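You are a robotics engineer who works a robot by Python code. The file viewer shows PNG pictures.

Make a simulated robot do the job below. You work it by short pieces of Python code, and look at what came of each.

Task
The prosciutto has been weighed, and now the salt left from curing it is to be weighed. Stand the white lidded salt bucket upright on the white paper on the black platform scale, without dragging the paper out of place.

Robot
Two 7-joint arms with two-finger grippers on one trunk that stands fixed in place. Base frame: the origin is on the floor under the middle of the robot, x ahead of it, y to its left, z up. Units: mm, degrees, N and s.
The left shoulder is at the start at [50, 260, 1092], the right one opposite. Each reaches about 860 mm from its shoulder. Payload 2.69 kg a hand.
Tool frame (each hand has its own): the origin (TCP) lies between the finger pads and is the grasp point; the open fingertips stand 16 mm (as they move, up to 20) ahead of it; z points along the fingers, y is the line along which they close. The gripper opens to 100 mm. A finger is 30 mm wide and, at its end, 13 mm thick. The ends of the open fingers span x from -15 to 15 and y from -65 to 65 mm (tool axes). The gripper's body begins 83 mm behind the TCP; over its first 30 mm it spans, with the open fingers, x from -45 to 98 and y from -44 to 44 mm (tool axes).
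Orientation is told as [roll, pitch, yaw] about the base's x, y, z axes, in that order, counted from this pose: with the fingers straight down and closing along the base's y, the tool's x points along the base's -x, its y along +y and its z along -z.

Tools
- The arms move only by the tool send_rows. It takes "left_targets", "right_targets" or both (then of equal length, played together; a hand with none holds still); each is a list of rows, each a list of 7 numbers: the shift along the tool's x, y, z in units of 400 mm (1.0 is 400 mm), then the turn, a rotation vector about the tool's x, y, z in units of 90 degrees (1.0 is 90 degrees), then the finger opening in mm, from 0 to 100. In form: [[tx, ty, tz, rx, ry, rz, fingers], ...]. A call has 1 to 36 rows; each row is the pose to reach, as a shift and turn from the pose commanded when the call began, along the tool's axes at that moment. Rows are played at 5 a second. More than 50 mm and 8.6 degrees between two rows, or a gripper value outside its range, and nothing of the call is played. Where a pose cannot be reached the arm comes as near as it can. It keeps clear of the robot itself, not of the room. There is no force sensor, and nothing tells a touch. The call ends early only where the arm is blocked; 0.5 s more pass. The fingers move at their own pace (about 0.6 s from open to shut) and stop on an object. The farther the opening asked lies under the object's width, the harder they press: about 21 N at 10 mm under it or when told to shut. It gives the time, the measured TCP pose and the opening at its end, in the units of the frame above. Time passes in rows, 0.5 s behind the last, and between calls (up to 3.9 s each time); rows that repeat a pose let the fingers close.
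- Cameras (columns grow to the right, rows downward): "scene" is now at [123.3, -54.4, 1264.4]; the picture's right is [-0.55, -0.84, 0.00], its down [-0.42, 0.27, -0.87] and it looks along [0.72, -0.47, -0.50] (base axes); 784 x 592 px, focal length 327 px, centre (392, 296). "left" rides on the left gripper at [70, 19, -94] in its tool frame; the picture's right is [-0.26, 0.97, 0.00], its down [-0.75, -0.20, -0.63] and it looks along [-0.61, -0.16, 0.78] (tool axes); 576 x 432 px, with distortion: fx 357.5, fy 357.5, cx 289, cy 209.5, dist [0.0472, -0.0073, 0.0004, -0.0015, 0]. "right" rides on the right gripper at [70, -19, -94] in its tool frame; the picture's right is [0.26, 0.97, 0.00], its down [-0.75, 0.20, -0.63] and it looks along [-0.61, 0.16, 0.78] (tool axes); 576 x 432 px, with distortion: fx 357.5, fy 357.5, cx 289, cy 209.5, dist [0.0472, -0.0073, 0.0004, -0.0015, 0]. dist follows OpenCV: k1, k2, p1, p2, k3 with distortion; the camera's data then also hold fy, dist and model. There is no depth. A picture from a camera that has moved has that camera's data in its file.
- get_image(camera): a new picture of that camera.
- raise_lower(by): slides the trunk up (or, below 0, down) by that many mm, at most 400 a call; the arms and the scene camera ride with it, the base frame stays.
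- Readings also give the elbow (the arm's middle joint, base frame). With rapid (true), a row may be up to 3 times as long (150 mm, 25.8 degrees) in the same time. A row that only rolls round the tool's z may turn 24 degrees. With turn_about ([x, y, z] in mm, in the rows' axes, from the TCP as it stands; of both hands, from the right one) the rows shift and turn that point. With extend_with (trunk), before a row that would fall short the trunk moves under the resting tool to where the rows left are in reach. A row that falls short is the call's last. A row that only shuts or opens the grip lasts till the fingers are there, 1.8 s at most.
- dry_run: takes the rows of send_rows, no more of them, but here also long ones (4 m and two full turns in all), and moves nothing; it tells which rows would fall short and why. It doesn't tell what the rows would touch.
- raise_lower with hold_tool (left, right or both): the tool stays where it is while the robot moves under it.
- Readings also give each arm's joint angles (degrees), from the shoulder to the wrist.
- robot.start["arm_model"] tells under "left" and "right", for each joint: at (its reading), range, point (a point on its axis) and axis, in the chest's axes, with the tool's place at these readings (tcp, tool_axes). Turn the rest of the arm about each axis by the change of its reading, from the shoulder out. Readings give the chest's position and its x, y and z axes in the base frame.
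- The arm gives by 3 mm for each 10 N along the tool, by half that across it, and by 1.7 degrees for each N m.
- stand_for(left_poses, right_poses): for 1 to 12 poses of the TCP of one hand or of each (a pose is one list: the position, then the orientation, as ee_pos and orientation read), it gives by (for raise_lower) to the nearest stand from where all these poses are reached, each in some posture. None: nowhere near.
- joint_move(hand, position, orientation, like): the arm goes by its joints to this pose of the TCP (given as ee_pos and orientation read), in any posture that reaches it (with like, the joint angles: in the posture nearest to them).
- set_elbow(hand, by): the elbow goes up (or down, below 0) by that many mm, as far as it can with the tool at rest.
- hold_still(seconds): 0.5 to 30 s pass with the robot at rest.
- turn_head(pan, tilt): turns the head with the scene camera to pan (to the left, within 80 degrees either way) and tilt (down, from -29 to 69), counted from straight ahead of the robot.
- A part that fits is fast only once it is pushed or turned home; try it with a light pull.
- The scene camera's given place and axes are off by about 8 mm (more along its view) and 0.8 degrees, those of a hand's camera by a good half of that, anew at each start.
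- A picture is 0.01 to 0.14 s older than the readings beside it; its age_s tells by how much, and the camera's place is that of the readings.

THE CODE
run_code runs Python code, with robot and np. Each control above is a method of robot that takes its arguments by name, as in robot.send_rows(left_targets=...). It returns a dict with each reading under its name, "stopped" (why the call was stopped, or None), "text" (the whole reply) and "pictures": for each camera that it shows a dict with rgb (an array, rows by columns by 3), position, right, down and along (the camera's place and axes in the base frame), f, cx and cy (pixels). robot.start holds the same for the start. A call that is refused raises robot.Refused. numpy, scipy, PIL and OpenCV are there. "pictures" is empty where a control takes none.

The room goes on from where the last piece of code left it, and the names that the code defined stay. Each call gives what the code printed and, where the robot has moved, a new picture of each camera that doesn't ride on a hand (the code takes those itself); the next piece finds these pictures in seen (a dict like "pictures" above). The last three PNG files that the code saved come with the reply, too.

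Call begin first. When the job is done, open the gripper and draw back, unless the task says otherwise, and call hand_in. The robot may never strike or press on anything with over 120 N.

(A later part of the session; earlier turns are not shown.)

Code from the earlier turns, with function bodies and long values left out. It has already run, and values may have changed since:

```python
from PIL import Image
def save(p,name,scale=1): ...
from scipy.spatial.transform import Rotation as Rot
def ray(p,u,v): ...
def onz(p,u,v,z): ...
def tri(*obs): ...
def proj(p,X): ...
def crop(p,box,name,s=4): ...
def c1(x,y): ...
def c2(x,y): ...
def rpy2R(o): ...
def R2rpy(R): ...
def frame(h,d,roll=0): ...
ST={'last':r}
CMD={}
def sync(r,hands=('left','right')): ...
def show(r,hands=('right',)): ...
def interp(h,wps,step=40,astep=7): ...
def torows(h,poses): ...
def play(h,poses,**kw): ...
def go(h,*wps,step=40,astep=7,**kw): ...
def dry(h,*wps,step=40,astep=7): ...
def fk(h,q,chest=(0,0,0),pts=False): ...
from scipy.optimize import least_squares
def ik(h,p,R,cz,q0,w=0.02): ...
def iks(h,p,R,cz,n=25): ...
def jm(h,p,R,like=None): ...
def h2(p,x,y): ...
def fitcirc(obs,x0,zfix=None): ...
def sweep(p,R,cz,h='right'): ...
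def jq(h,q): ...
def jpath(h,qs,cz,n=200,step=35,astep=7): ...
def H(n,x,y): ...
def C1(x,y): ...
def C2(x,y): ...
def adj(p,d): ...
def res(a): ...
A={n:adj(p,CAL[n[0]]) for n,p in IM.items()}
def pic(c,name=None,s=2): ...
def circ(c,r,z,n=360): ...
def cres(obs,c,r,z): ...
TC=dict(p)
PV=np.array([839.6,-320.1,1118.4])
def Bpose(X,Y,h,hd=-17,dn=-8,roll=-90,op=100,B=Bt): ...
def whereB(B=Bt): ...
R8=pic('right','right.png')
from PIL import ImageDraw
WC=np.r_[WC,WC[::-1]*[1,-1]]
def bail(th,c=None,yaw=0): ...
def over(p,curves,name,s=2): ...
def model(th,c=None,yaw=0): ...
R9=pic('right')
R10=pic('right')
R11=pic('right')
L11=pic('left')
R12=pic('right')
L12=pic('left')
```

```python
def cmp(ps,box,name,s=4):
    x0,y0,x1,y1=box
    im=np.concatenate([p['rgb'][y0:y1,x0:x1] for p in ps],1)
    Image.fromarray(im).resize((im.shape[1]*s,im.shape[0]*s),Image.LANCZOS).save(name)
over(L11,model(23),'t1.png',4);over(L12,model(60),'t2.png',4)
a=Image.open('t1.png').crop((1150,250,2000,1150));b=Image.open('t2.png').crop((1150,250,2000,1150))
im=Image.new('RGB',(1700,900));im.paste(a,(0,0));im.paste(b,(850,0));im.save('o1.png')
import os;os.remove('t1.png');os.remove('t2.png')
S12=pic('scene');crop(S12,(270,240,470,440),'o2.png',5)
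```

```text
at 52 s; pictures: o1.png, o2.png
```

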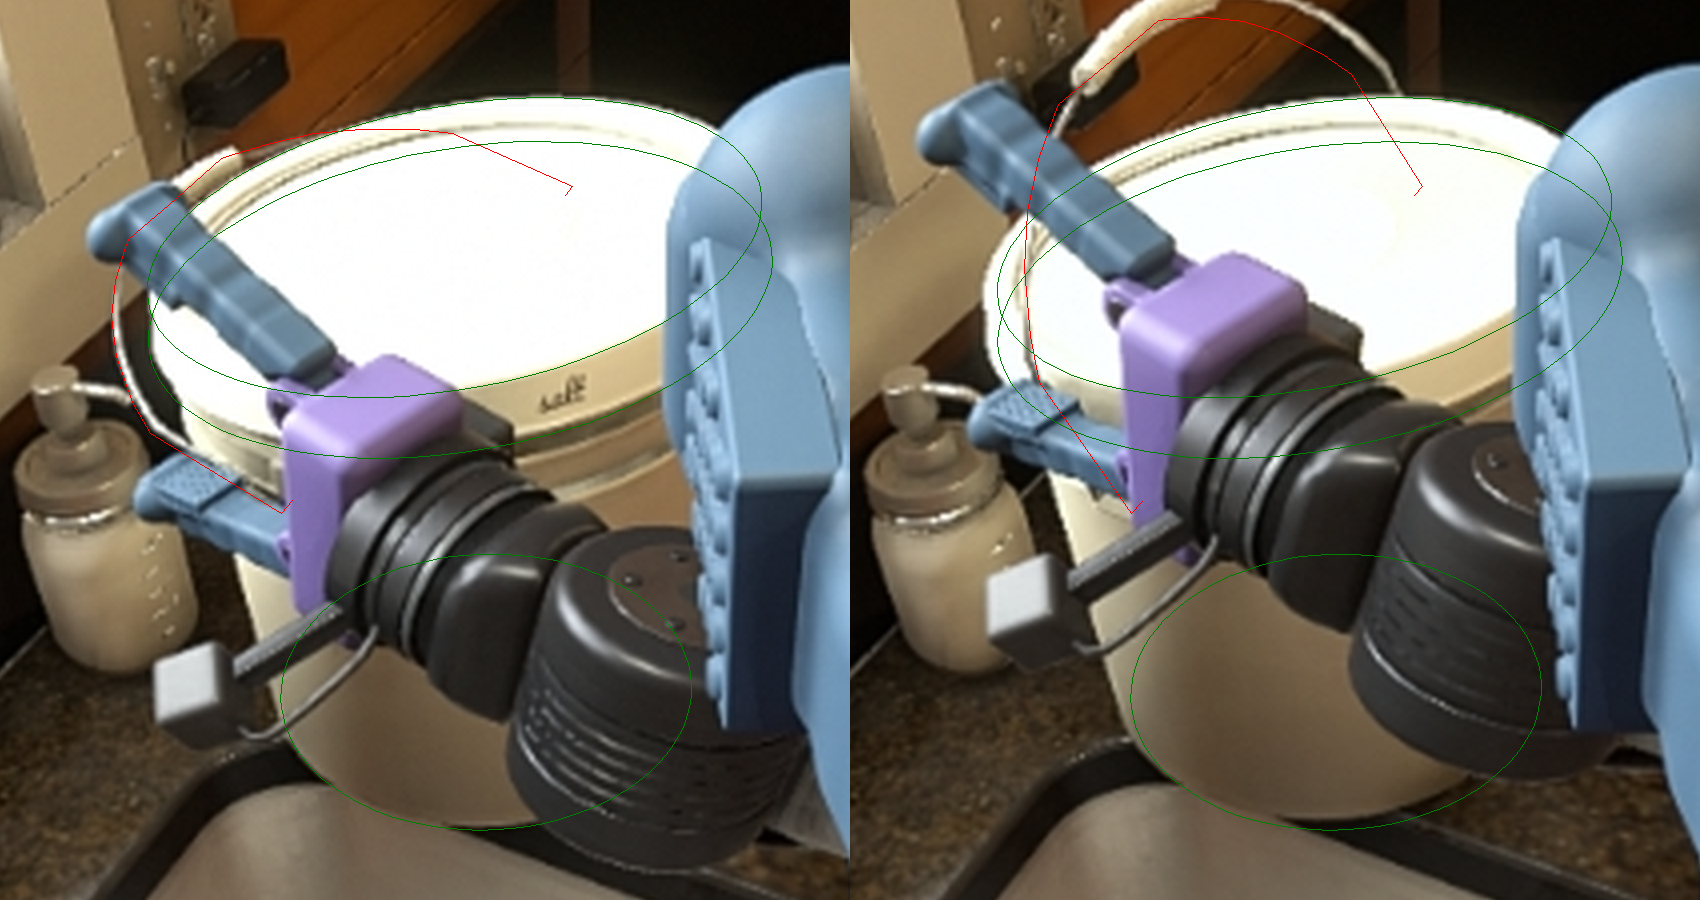

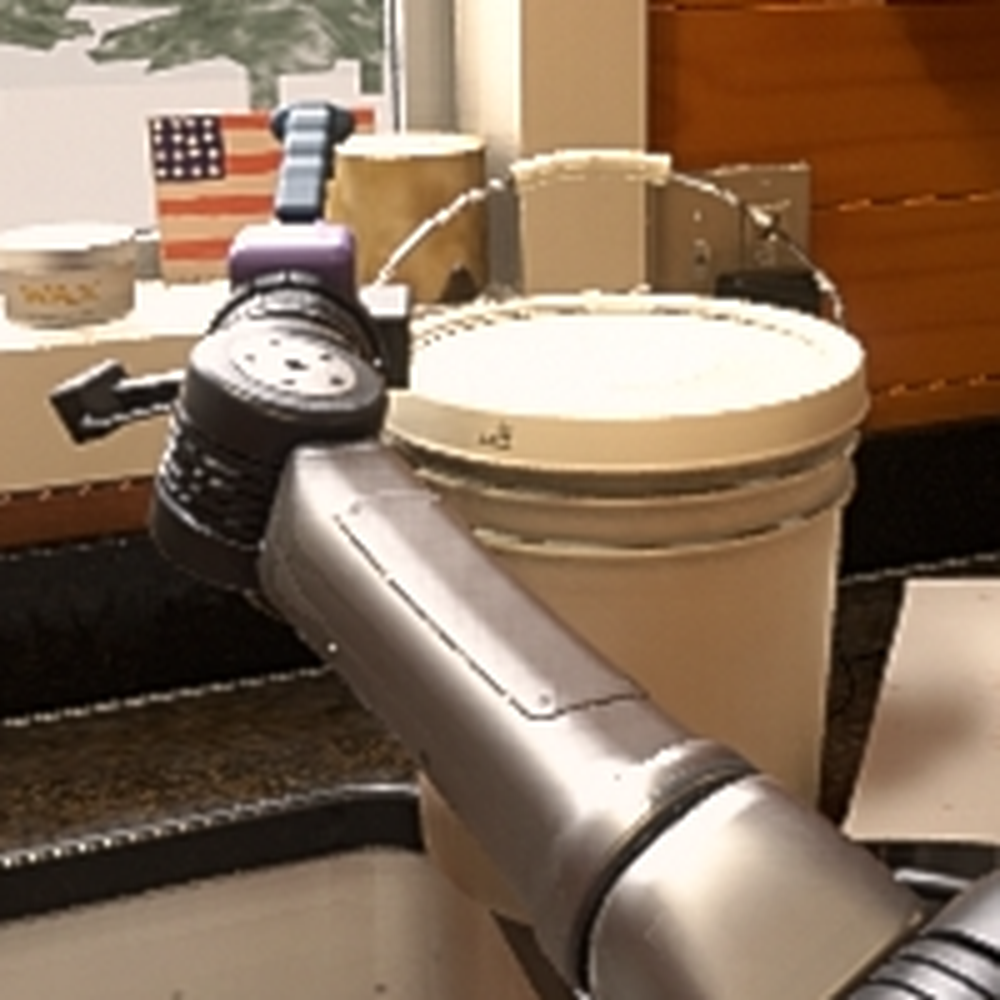

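```python
WC=np.array([(0,118),(0,126),(61,125),(76,116),(96,99),(111,82),(123,62),(132,38),(136,18),(137,0)]);WC=np.r_[WC,WC[::-1]*[1,-1]]
A['L12']=L12;A['S12']=S12;A['R12']=R12
def dense(P,n=30): return np.concatenate([np.linspace(a,b,n,endpoint=False) for a,b in zip(P[:-1],P[1:]) if np.linalg.norm(a-b)>0])
def pres(obs,P):
    out=[]
    for n,u,v in obs:
        p=A[n];C=(P-p['position']);ok=(C@p['along'])/np.linalg.norm(C,axis=1)>0.6
        uv=proj(p,P[ok]);dd=np.linalg.norm(uv-[u,v],axis=1);j=min(max(dd.argmin(),1),len(uv)-2)
        t=uv[j+1]-uv[j-1];t/=np.linalg.norm(t)+1e-9;e=np.array([u,v])-uv[j]
        out.append(t[0]*e[1]-t[1]*e[0])
    return out
def Lc(x,y): return ('L12',(x-850+1150+0.5)/4-0.5,(y+250+0.5)/4-0.5)
def Sc(x,y): return ('S12',270+(x+.5)/5-.5,240+(y+.5)/5-.5)
top=[Lc(983,290),Lc(1010,222),Lc(1150,143),Lc(1280,106),Lc(1400,96),Lc(1500,107),Sc(864,358),Sc(700,297),Sc(600,293)]
bas=[Lc(1170,775),Lc(1250,813),Lc(1330,821),Lc(1400,810)]
wire=[H('R12',*a) for a in [(20,408),(70,402),(310,373),(345,369),(420,388),(490,412),(540,447),(565,485),(450,670),(380,716),(335,740)]]+[Lc(1027,300),Lc(1030,360),Lc(1065,115),Lc(1330,17),Lc(1390,78)]+[Sc(440,222),Sc(770,222),Sc(830,290)]
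def f(a):
    c=np.r_[a[:2],PV[2]+1]
    return pres(top,circ(c,114.2,1166.1,1500))+pres(bas,circ(c,98,915,1500))+pres(wire,dense(bail(a[2],c,a[3])))
s=least_squares(f,[845,-320,60,0.1],diff_step=1e-4,loss='soft_l1');print(s.x.round(1),s.fun.round(1))
c=np.r_[s.x[:2],PV[2]+1];over(R12,model(s.x[2],c,s.x[3]),'o1.png')
```

```text
[ 849.5 -323.8   70.    -4.8] [ 0.3  0.5 -1.6 -1.  -0.3  1.   1.  -0.7 -0.5 -0.8  0.1  0.6  1.  -1.1
 -0.9  0.1  0.6  1.5 -0.9  0.6  1.   1.   0.1  0.5  1.7  1.4  1.  -0.1
 -0.9  1.4  0.7  1.2]
at 52 s; pictures: o1.png
```

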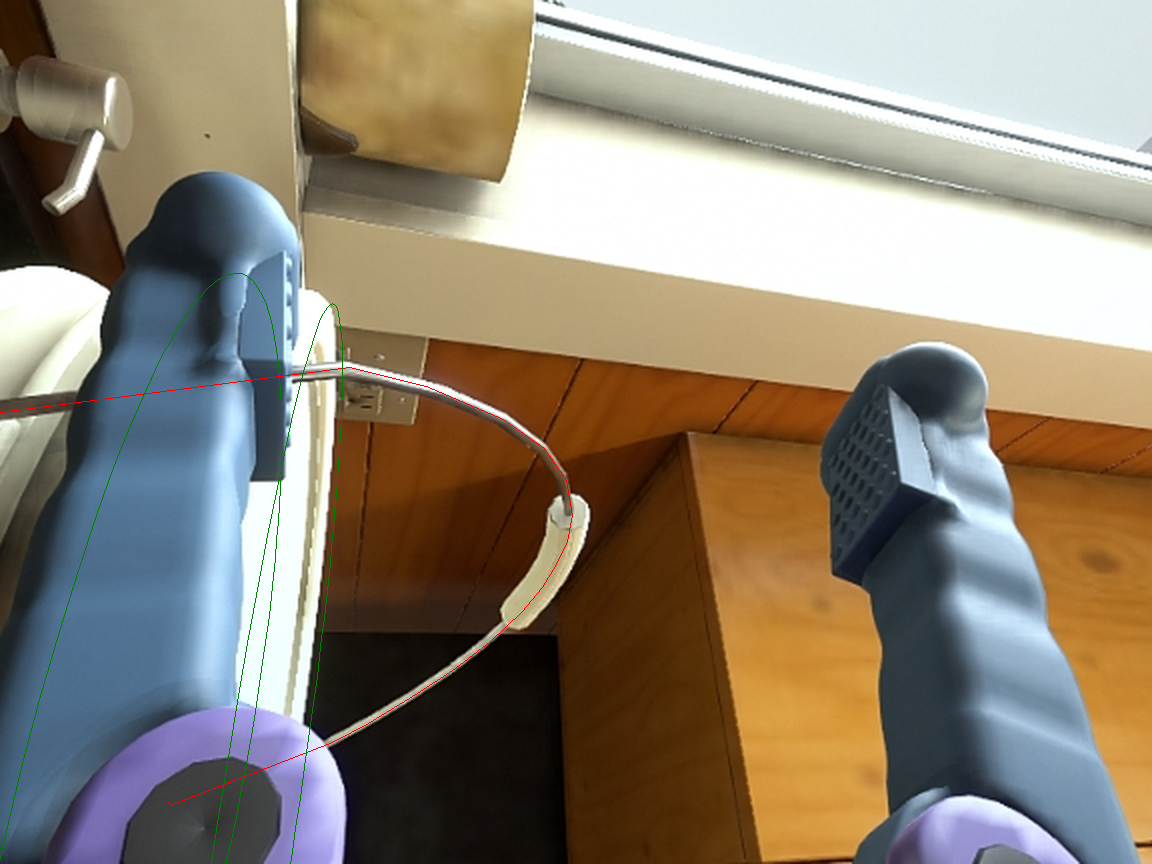

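```python
BCn=c.copy();YAW=s.x[3]
r=ST['last'];pT=np.array(r['right_ee_pos']);RT=rpy2R(r['right_orientation'])
W=dense(bail(s.x[2],c,YAW),12)
for w in W[12:30]: print((RT.T@(w-pT)).round(1))
print(proj(TC,np.array([[-8.3,-49.8,3],[-13,-52,5],[-13,-52,0]]))*2)
crop(L12,(310,120,370,190),'o1.png',14)
```

```text
[-15.7 -94.2 -16.9]
[-15.3 -89.7 -14.5]
[-15.  -85.2 -12.1]
[-14.7 -80.7  -9.8]
[-14.4 -76.2  -7.4]
[-14.1 -71.7  -5.1]
[-13.8 -67.2  -2.7]
[-13.5 -62.7  -0.4]
[-13.2 -58.2   2. ]
[-12.9 -53.7   4.3]
[-12.6 -49.2   6.7]
[-12.3 -44.7   9.1]
[-12.  -40.3  11.4]
[-12.7 -39.2  12.1]
[-13.3 -38.1  12.9]
[-13.9 -37.   13.6]
[-14.6 -35.9  14.3]
[-15.2 -34.8  15.1]
[[283.97557213 356.96078741]
 [274.20954315 369.89085468]
 [264.32678073 387.32882522]]
at 52 s; pictures: o1.png
```

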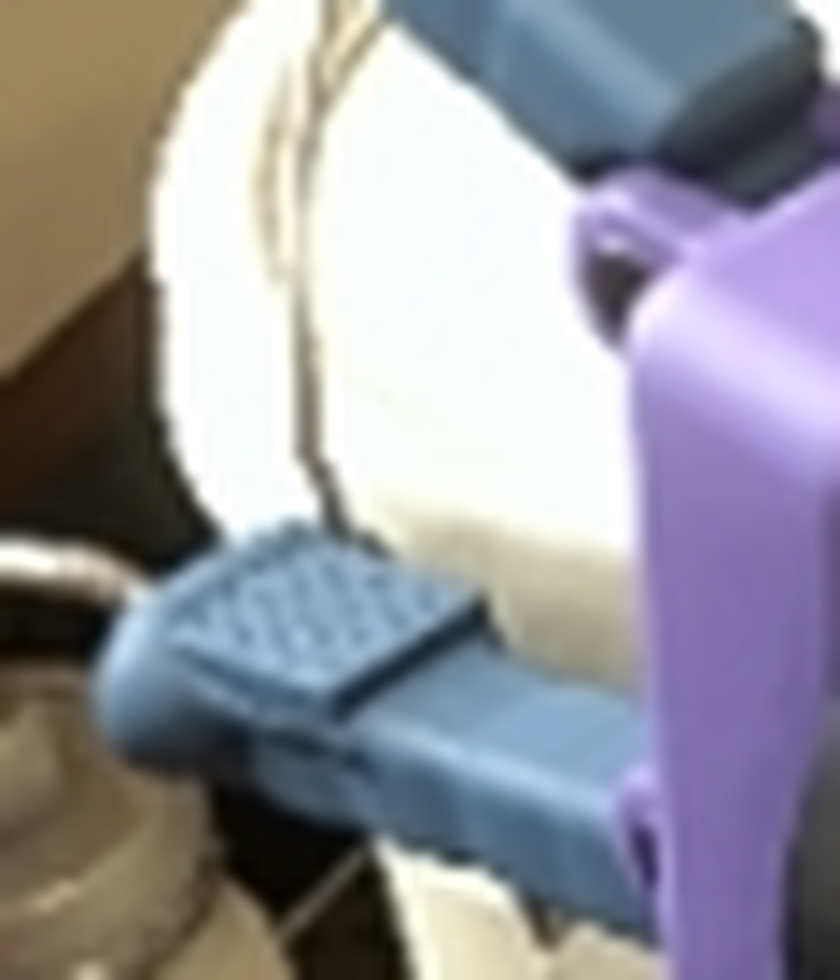

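```python
Ct=np.array([-14.5,-55,3.])
Rb=Rot.from_euler('z',YAW,degrees=True).as_matrix()
C0=Rb.T@(CMD['right'][0]+CMD['right'][1]@Ct-BCn);print(C0)
rho=np.hypot(C0[0],C0[2]);t0=np.degrees(np.arctan2(C0[2],C0[0]))
def arcp(t,dY=0,hd=-17):
    R=frame(hd,-8,-90);C=BCn+Rb@[rho*np.cos(np.radians(t)),C0[1]+dY,rho*np.sin(np.radians(t))]
    return (C-R@Ct,R,100)
wps=[arcp(t0+(84-t0)*k,-0.5*k,-17-3*k) for k in np.linspace(0.2,1,5)]
print(dry('right',*wps))
r=go('right',*wps)
R13=pic('right');over(R13,model(84,BCn,YAW),'o1.png')
L13=pic('left');over(L13,model(84,BCn,YAW),'o2.png')
```

```text
[ 14.38882753 123.40894597  42.56301683]
every row is in reach
t 53.3 stopped None chest z 1153.0
right [860.3, -184.7, 1215.3] [97.8, 0.0, -109.8] open 100.1 q [78.6, -7.0, -24.0, 31.8, 123.2, 39.5, -18.9] elb [376.2, -212.4, 1103.8]
  err [ 0.8 -0.3 -2.8] [0.1 0.2 0.2]
at 53 s; pictures: scene, o1.png, o2.png
```

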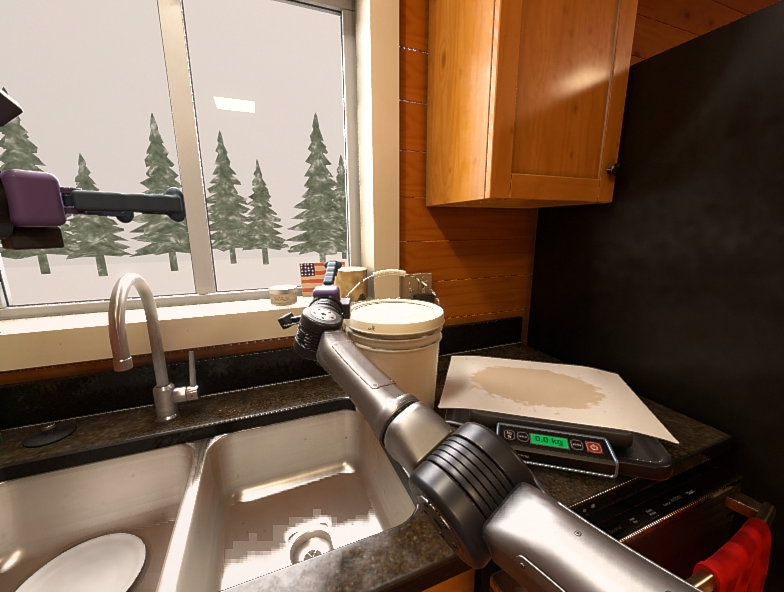

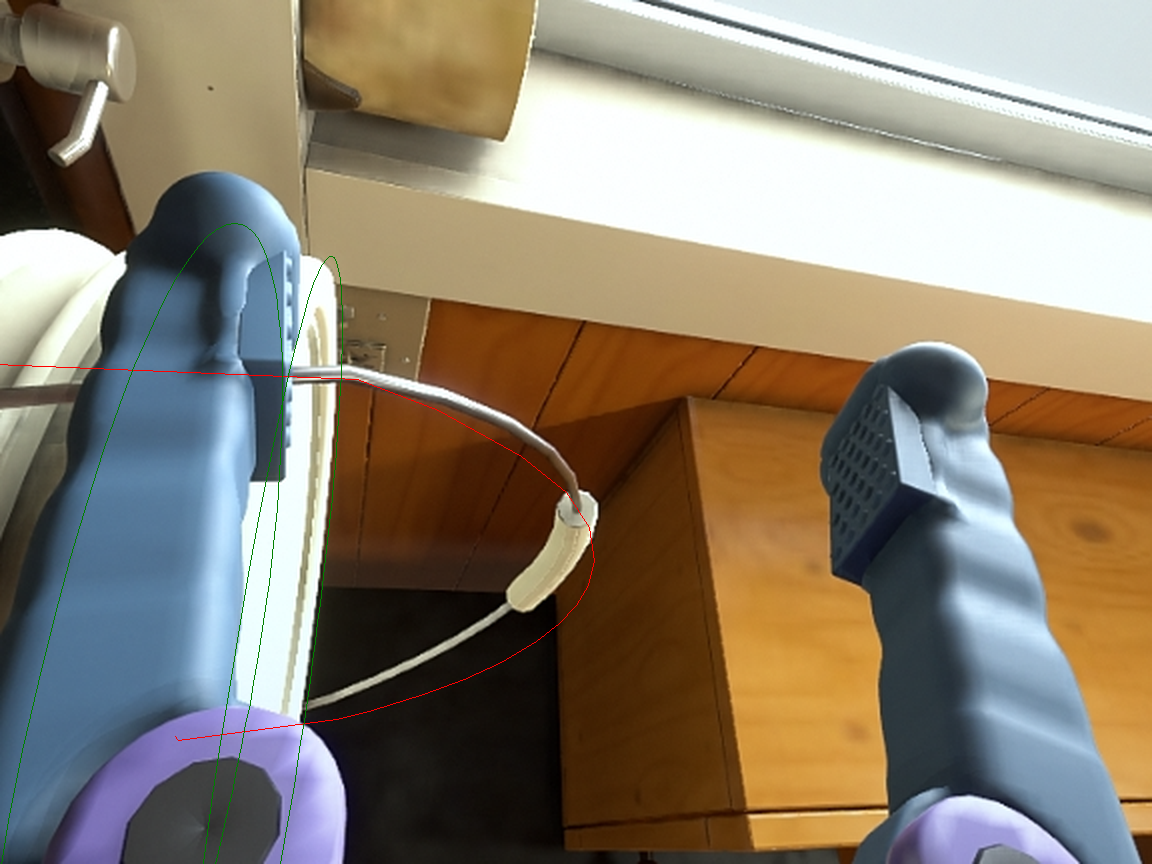

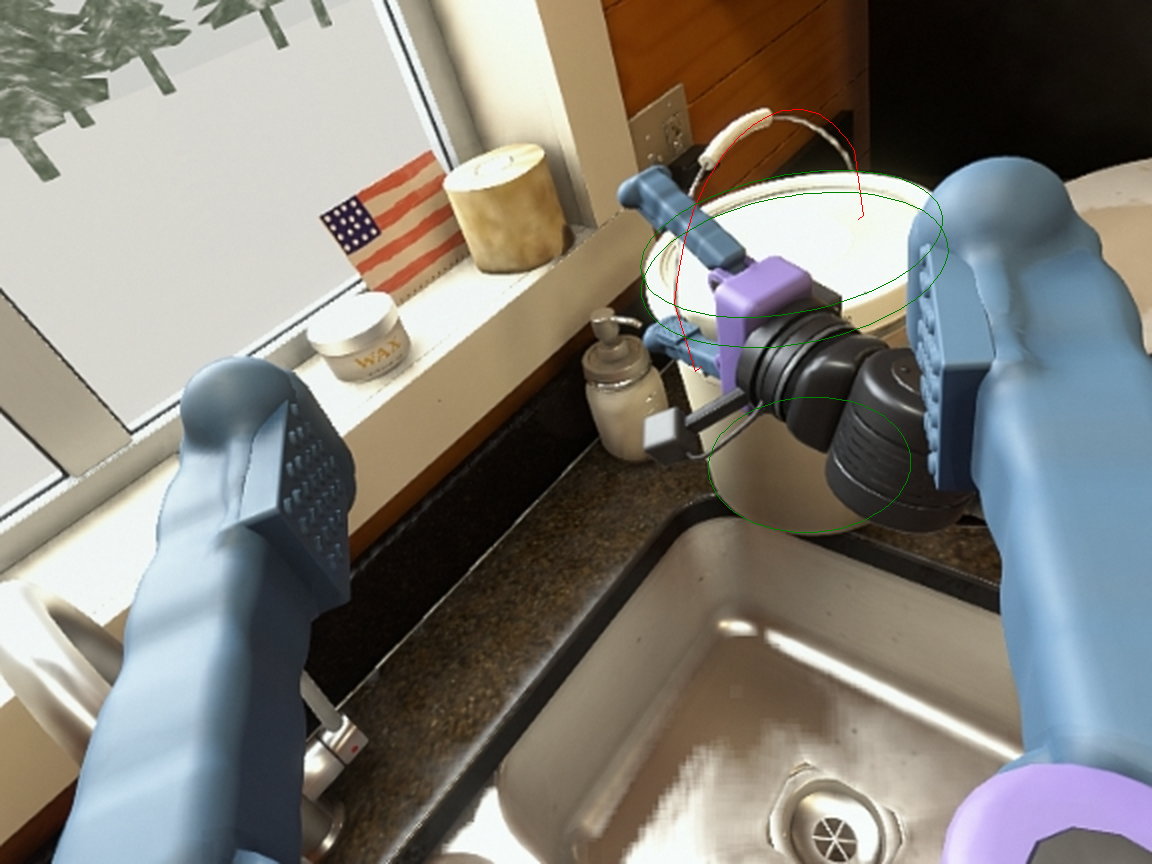

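```python
S13=pic('scene')
cmp([L11,L12,L13],(300,40,480,290),'o1.png',3)
cmp([S12,S13],(320,255,460,435),'o2.png',6)
cmp([R12,R13],(0,100,310,400),'o3.png',3)
```

```text
at 53 s; pictures: o1.png, o2.png, o3.png
```

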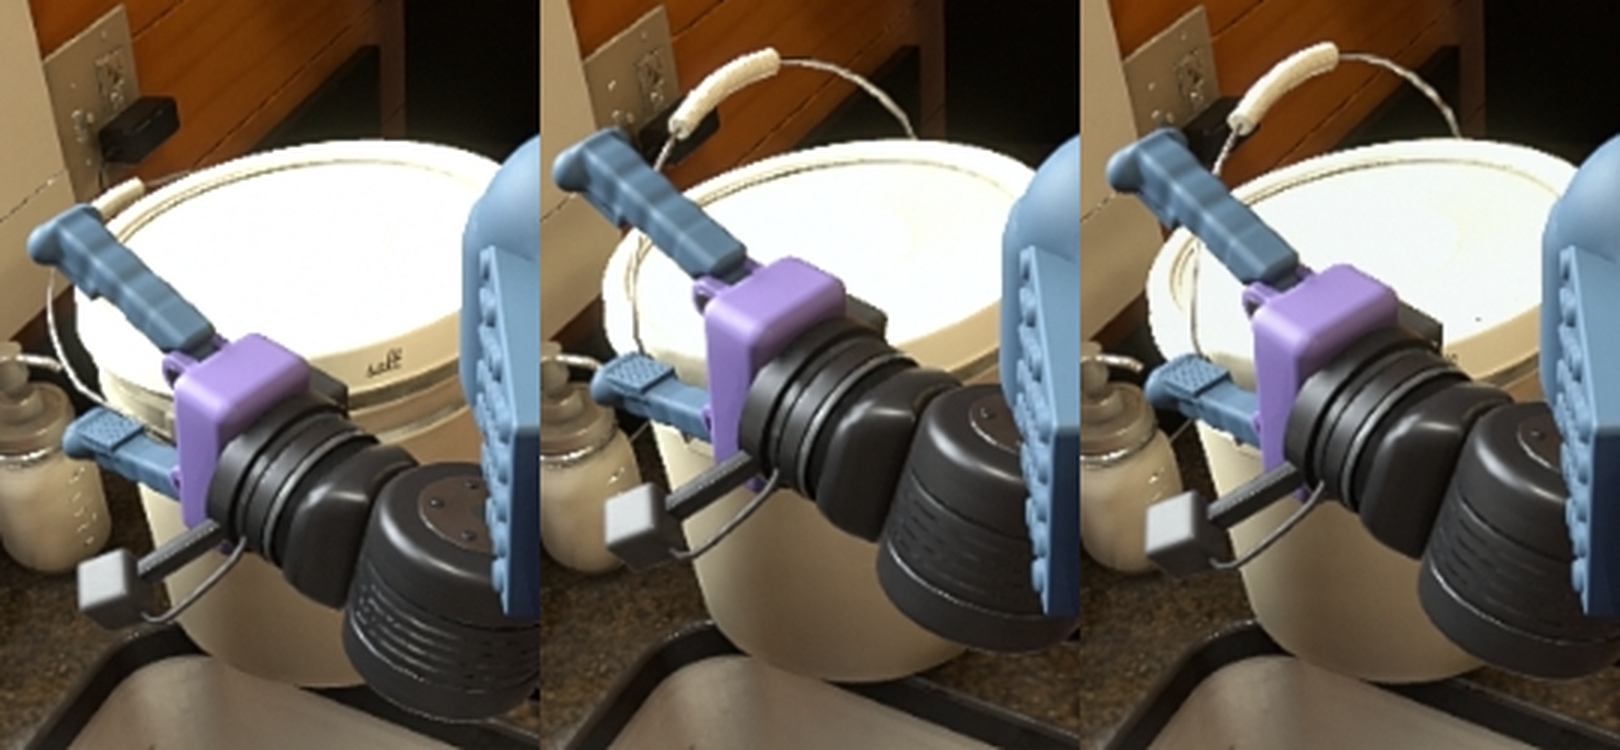

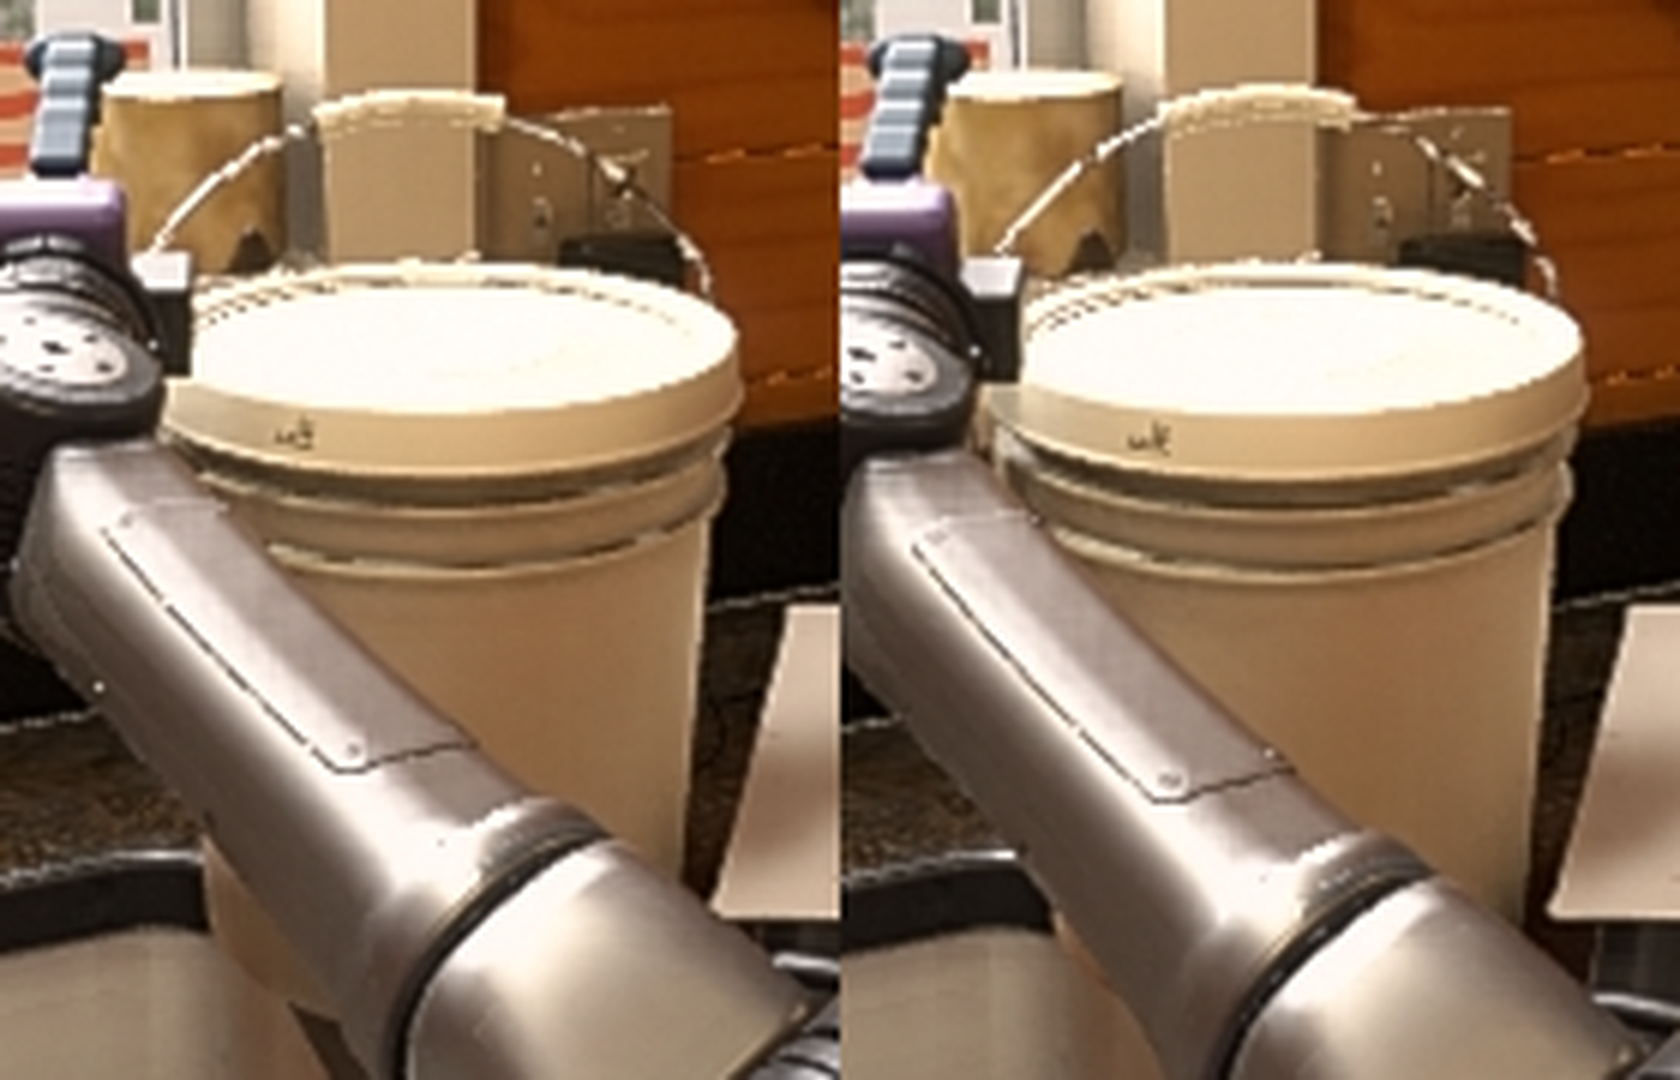

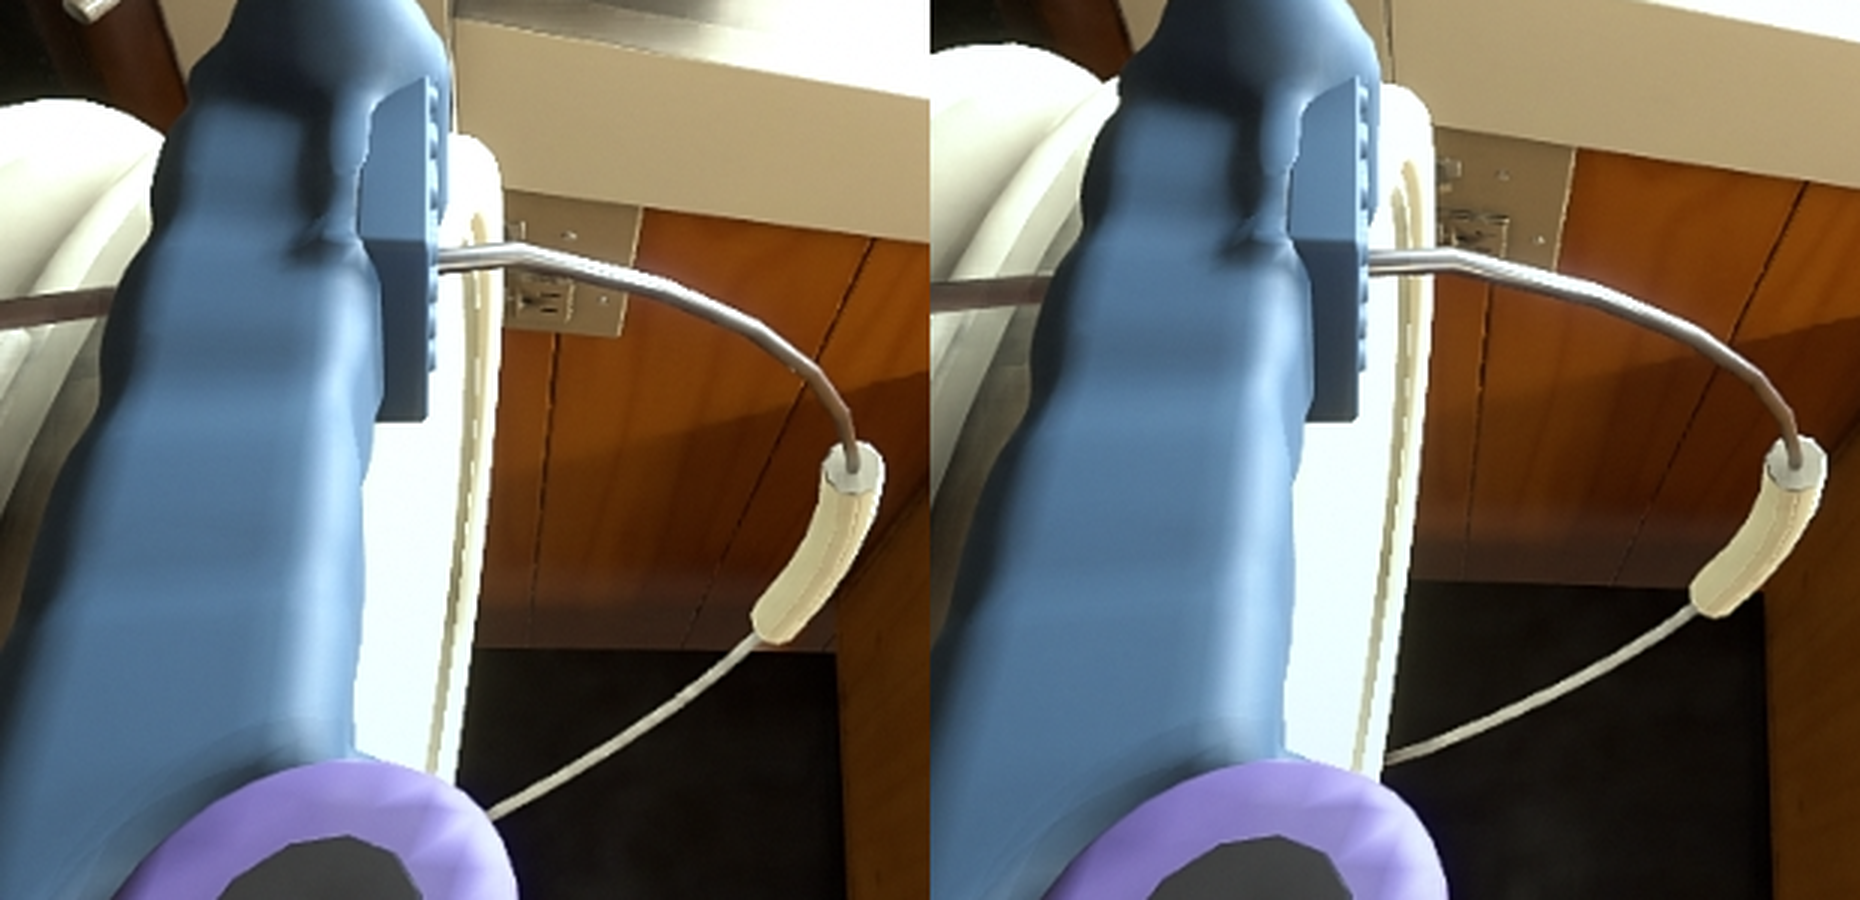

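```python
def Cnow(): return CMD['right'][0]+CMD['right'][1]@Ct
def Cp(C,hd): R=frame(hd,-8,-90);return (np.array(C)-R@Ct,R,100)
C=Cnow();print(C)
r=go('right',Cp(C+[-14,0.5,-1.5],-23),step=3,astep=1)
R14=pic('right');L14=pic('left');S14=pic('scene')
cmp([L11,L13,L14],(300,40,480,290),'o1.png',3)
cmp([S13,S14],(320,255,460,435),'o2.png',6)
cmp([R13,R14],(0,100,310,400),'o3.png',3)
```

```text
[ 864.55334534 -201.69788005 1164.08324743]
t 54.6 stopped None chest z 1153.0
right [847.5, -185.1, 1214.5] [97.7, 0.3, -112.7] open 100.1 q [76.1, -7.3, -23.5, 37.0, 122.8, 44.5, -21.4] elb [369.3, -209.9, 1091.1]
  err [ 1.1 -1.4 -2.1] [0.4 0.2 0.3]
at 55 s; pictures: scene, o1.png, o2.png, o3.png
```

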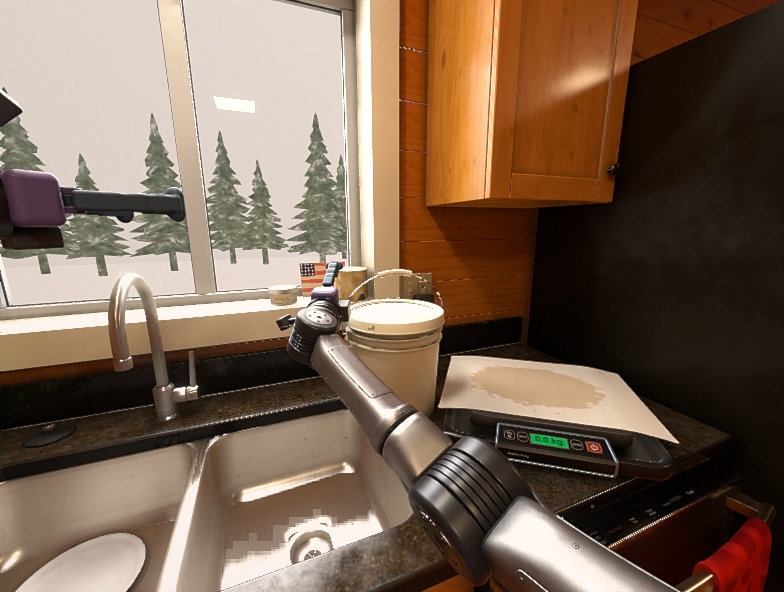

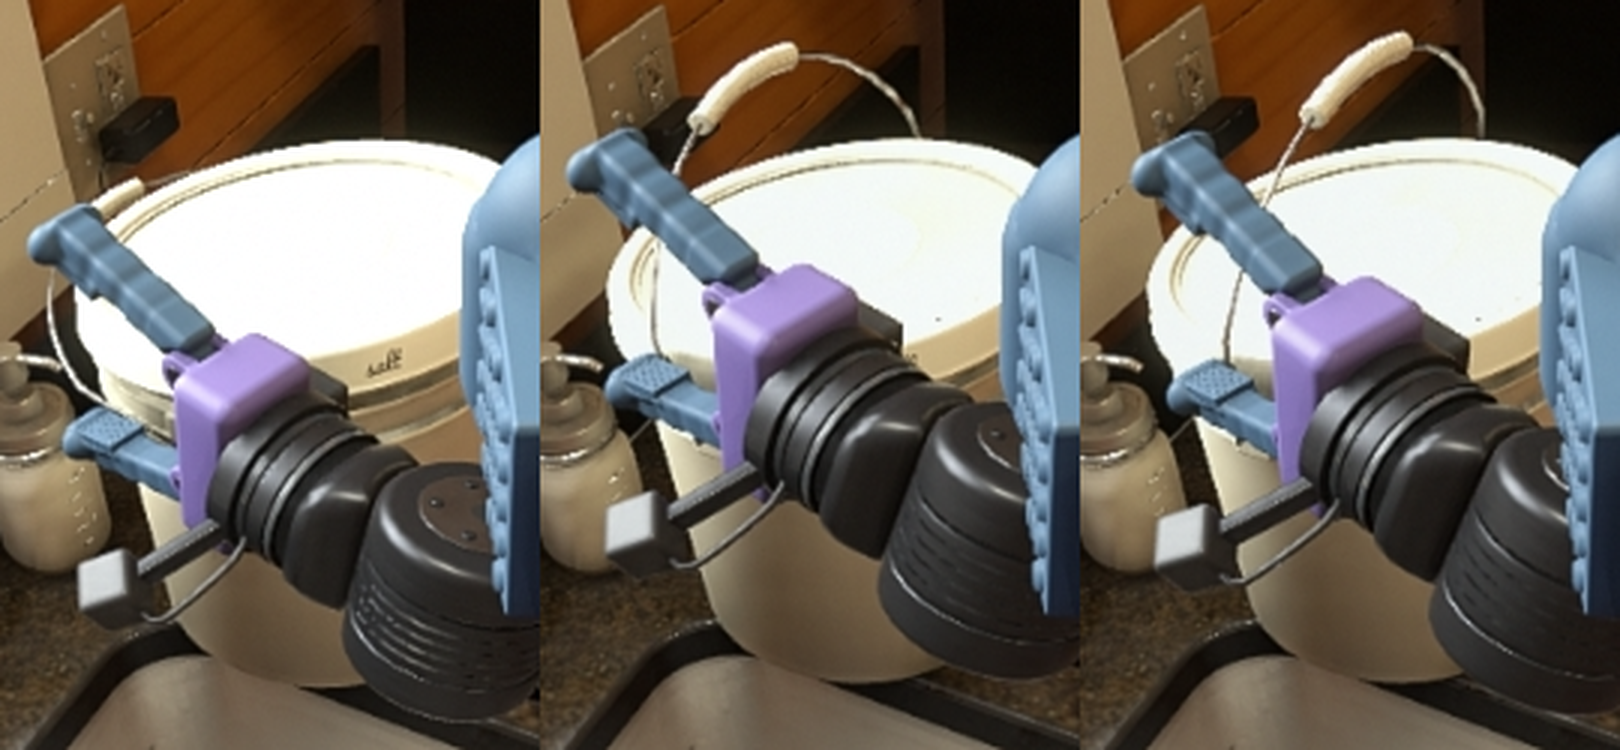

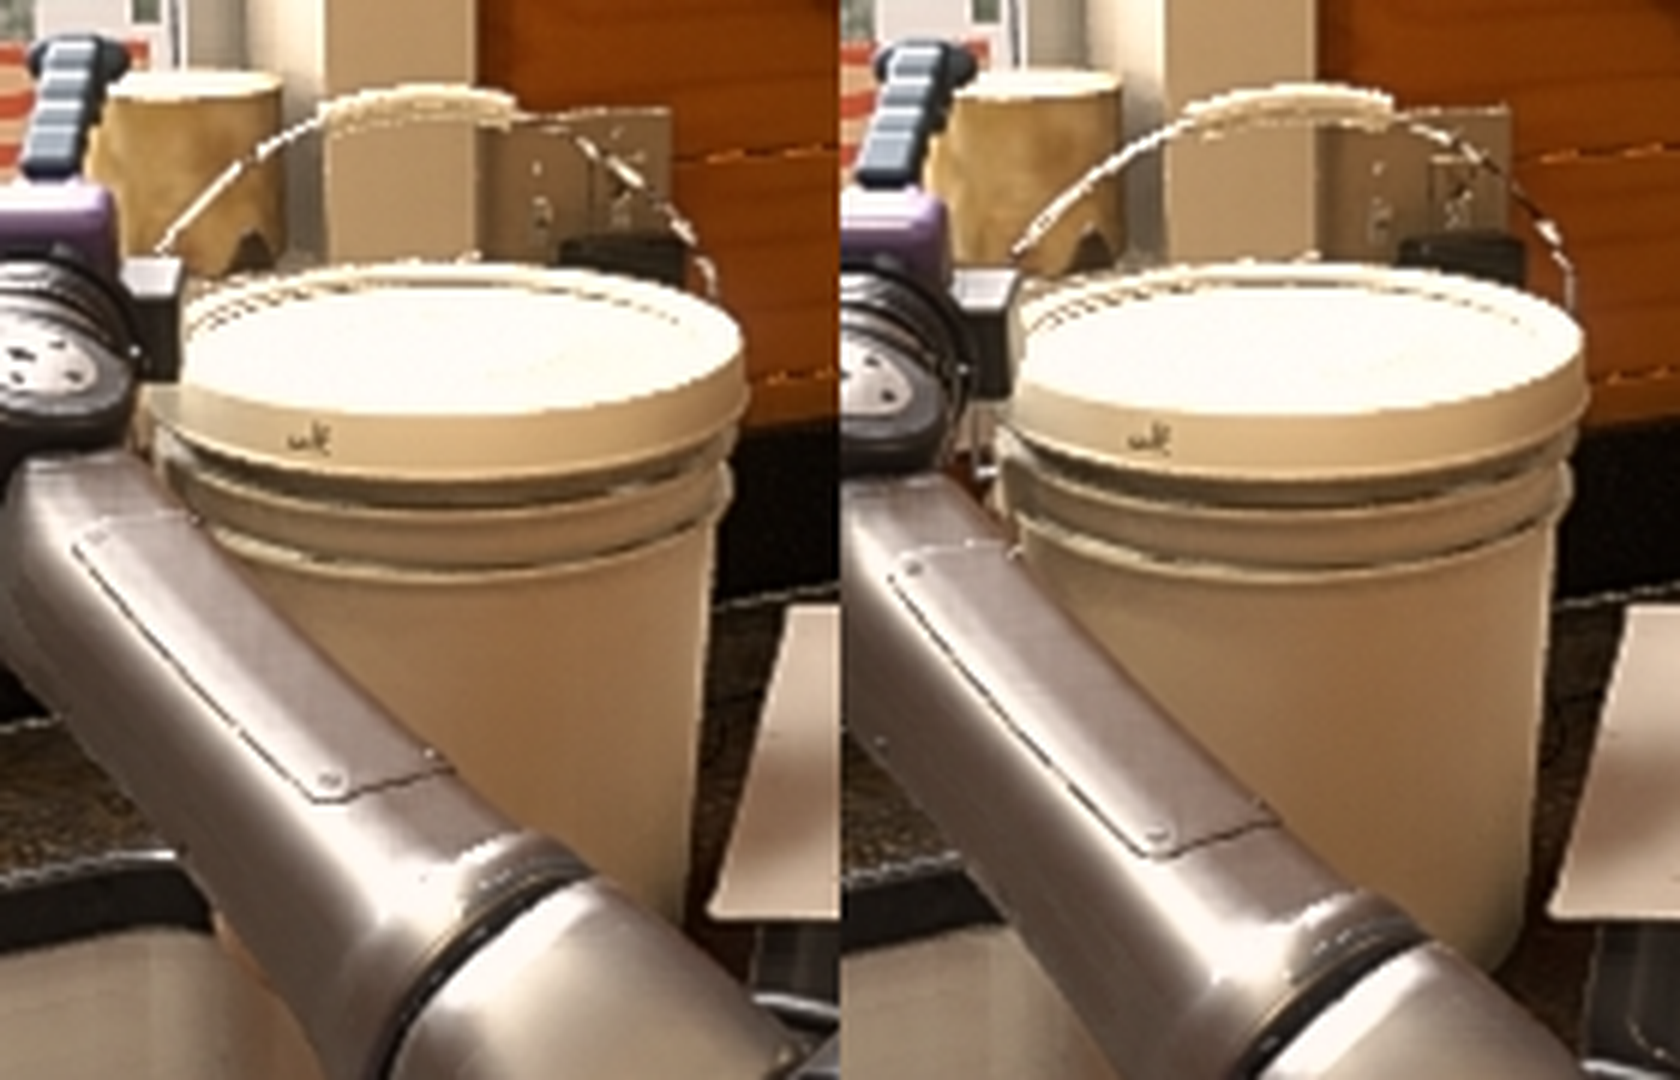

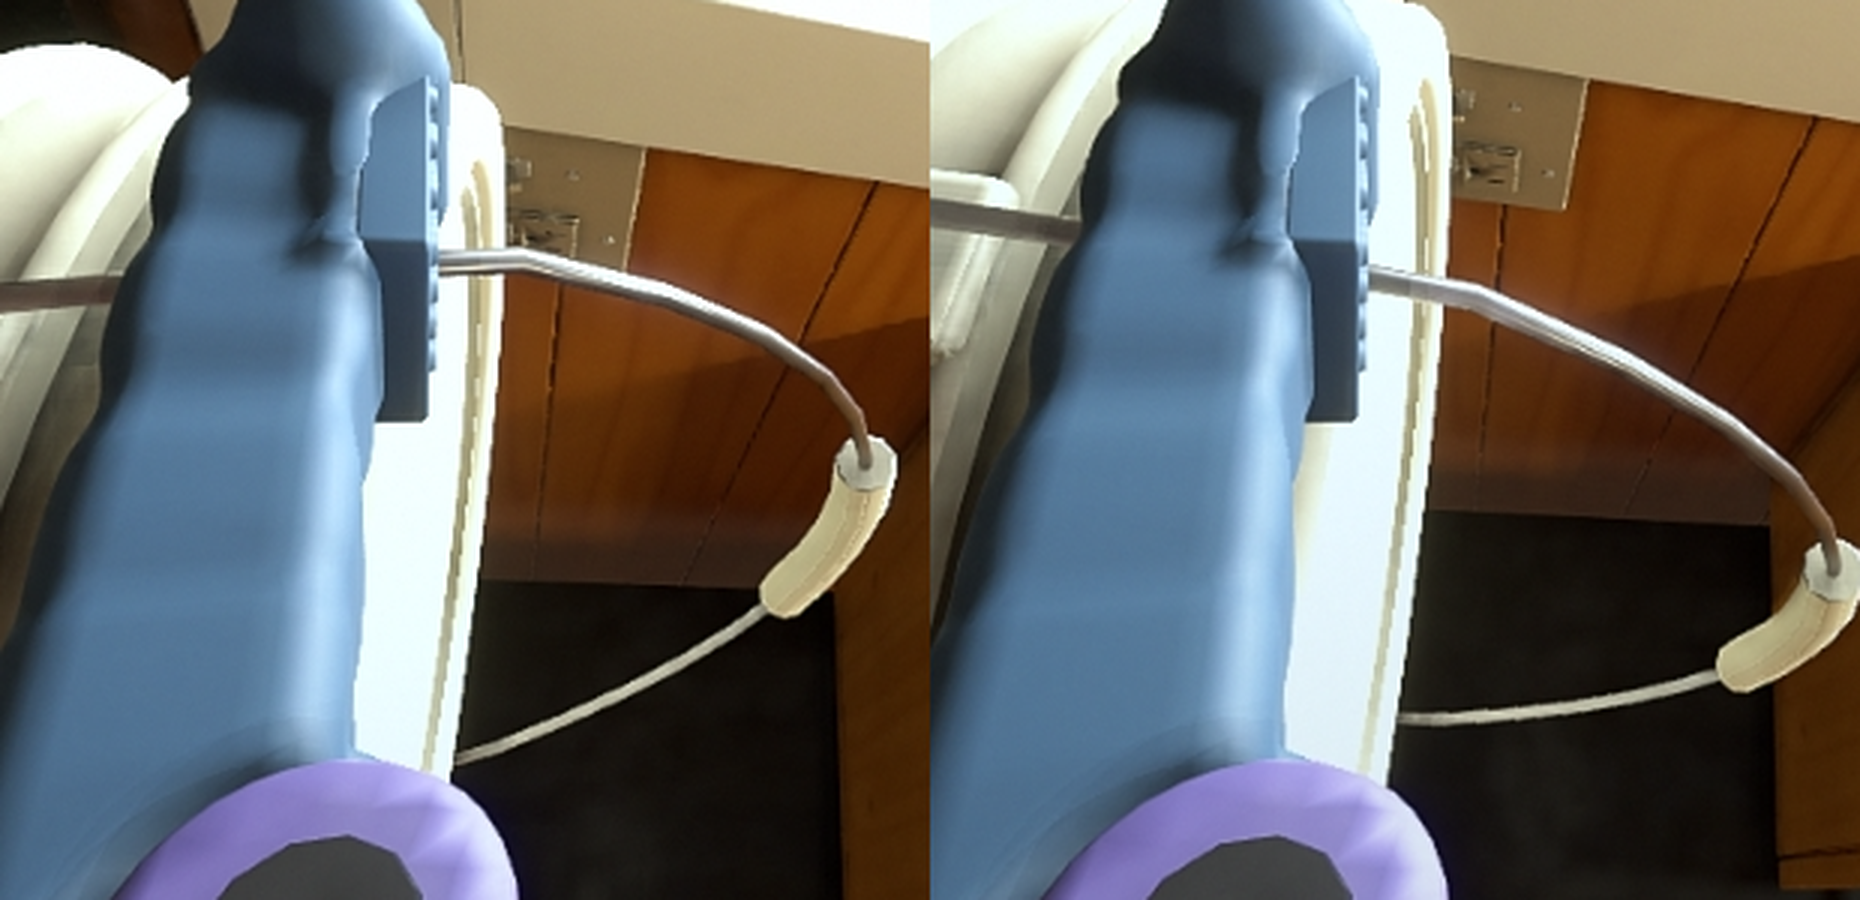

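```python
A['L14']=L14;A['S14']=S14;A['R14']=R14
def cc(n,box,s,k):
    def g(x,y): return (n,box[0]+(x+.5)/s-.5-k*(box[2]-box[0]),box[1]+(y+.5)/s-.5)
    return g
Lc=cc('L14',(300,40,480,290),3,2);Sc=cc('S14',(320,255,460,435),6,1);Rc=cc('R14',(0,100,310,400),3,1)
top=[Lc(1147,290),Lc(1170,232),Lc(1300,163),Lc(1430,138),Lc(1540,149),Sc(1586,345),Sc(1300,263),Sc(1010,345)]
bas=[Lc(1290,655),Lc(1350,678),Lc(1400,682),Lc(1450,675)]
wire=[Rc(*a) for a in [(940,212),(1060,229),(1380,279),(1470,293),(1610,358),(1720,425),(1790,482),(1830,530),(1700,679),(1560,706),(1410,719)]]+[Lc(1228,340),Lc(1237,285),Lc(1295,143),Lc(1450,60),Lc(1480,115)]+[Sc(1080,190),Sc(1480,165),Sc(1568,280)]
s=least_squares(f,[847,-323,90,-2],diff_step=1e-4,loss='soft_l1');print(s.x.round(1),s.fun.round(1))
BCn=np.r_[s.x[:2],PV[2]+1];YAW=s.x[3];over(R14,model(s.x[2],BCn,YAW),'o1.png');over(L14,model(s.x[2],BCn,YAW),'o2.png')
```

```text
[ 845.8 -324.8   93.3   -2.8] [ 1.   0.4 -1.  -0.1  0.6  1.5 -0.6 -1.1  0.4 -0.  -0.2 -0.4  0.2 -0.3
 -0.3 -0.3  0.1  0.4  0.7 -0.6  0.9  0.4 -1.7  1.4  0.2  0.2  0.8 -0.8
  0.5  2.1  1.2]
at 55 s; pictures: o1.png, o2.png
```

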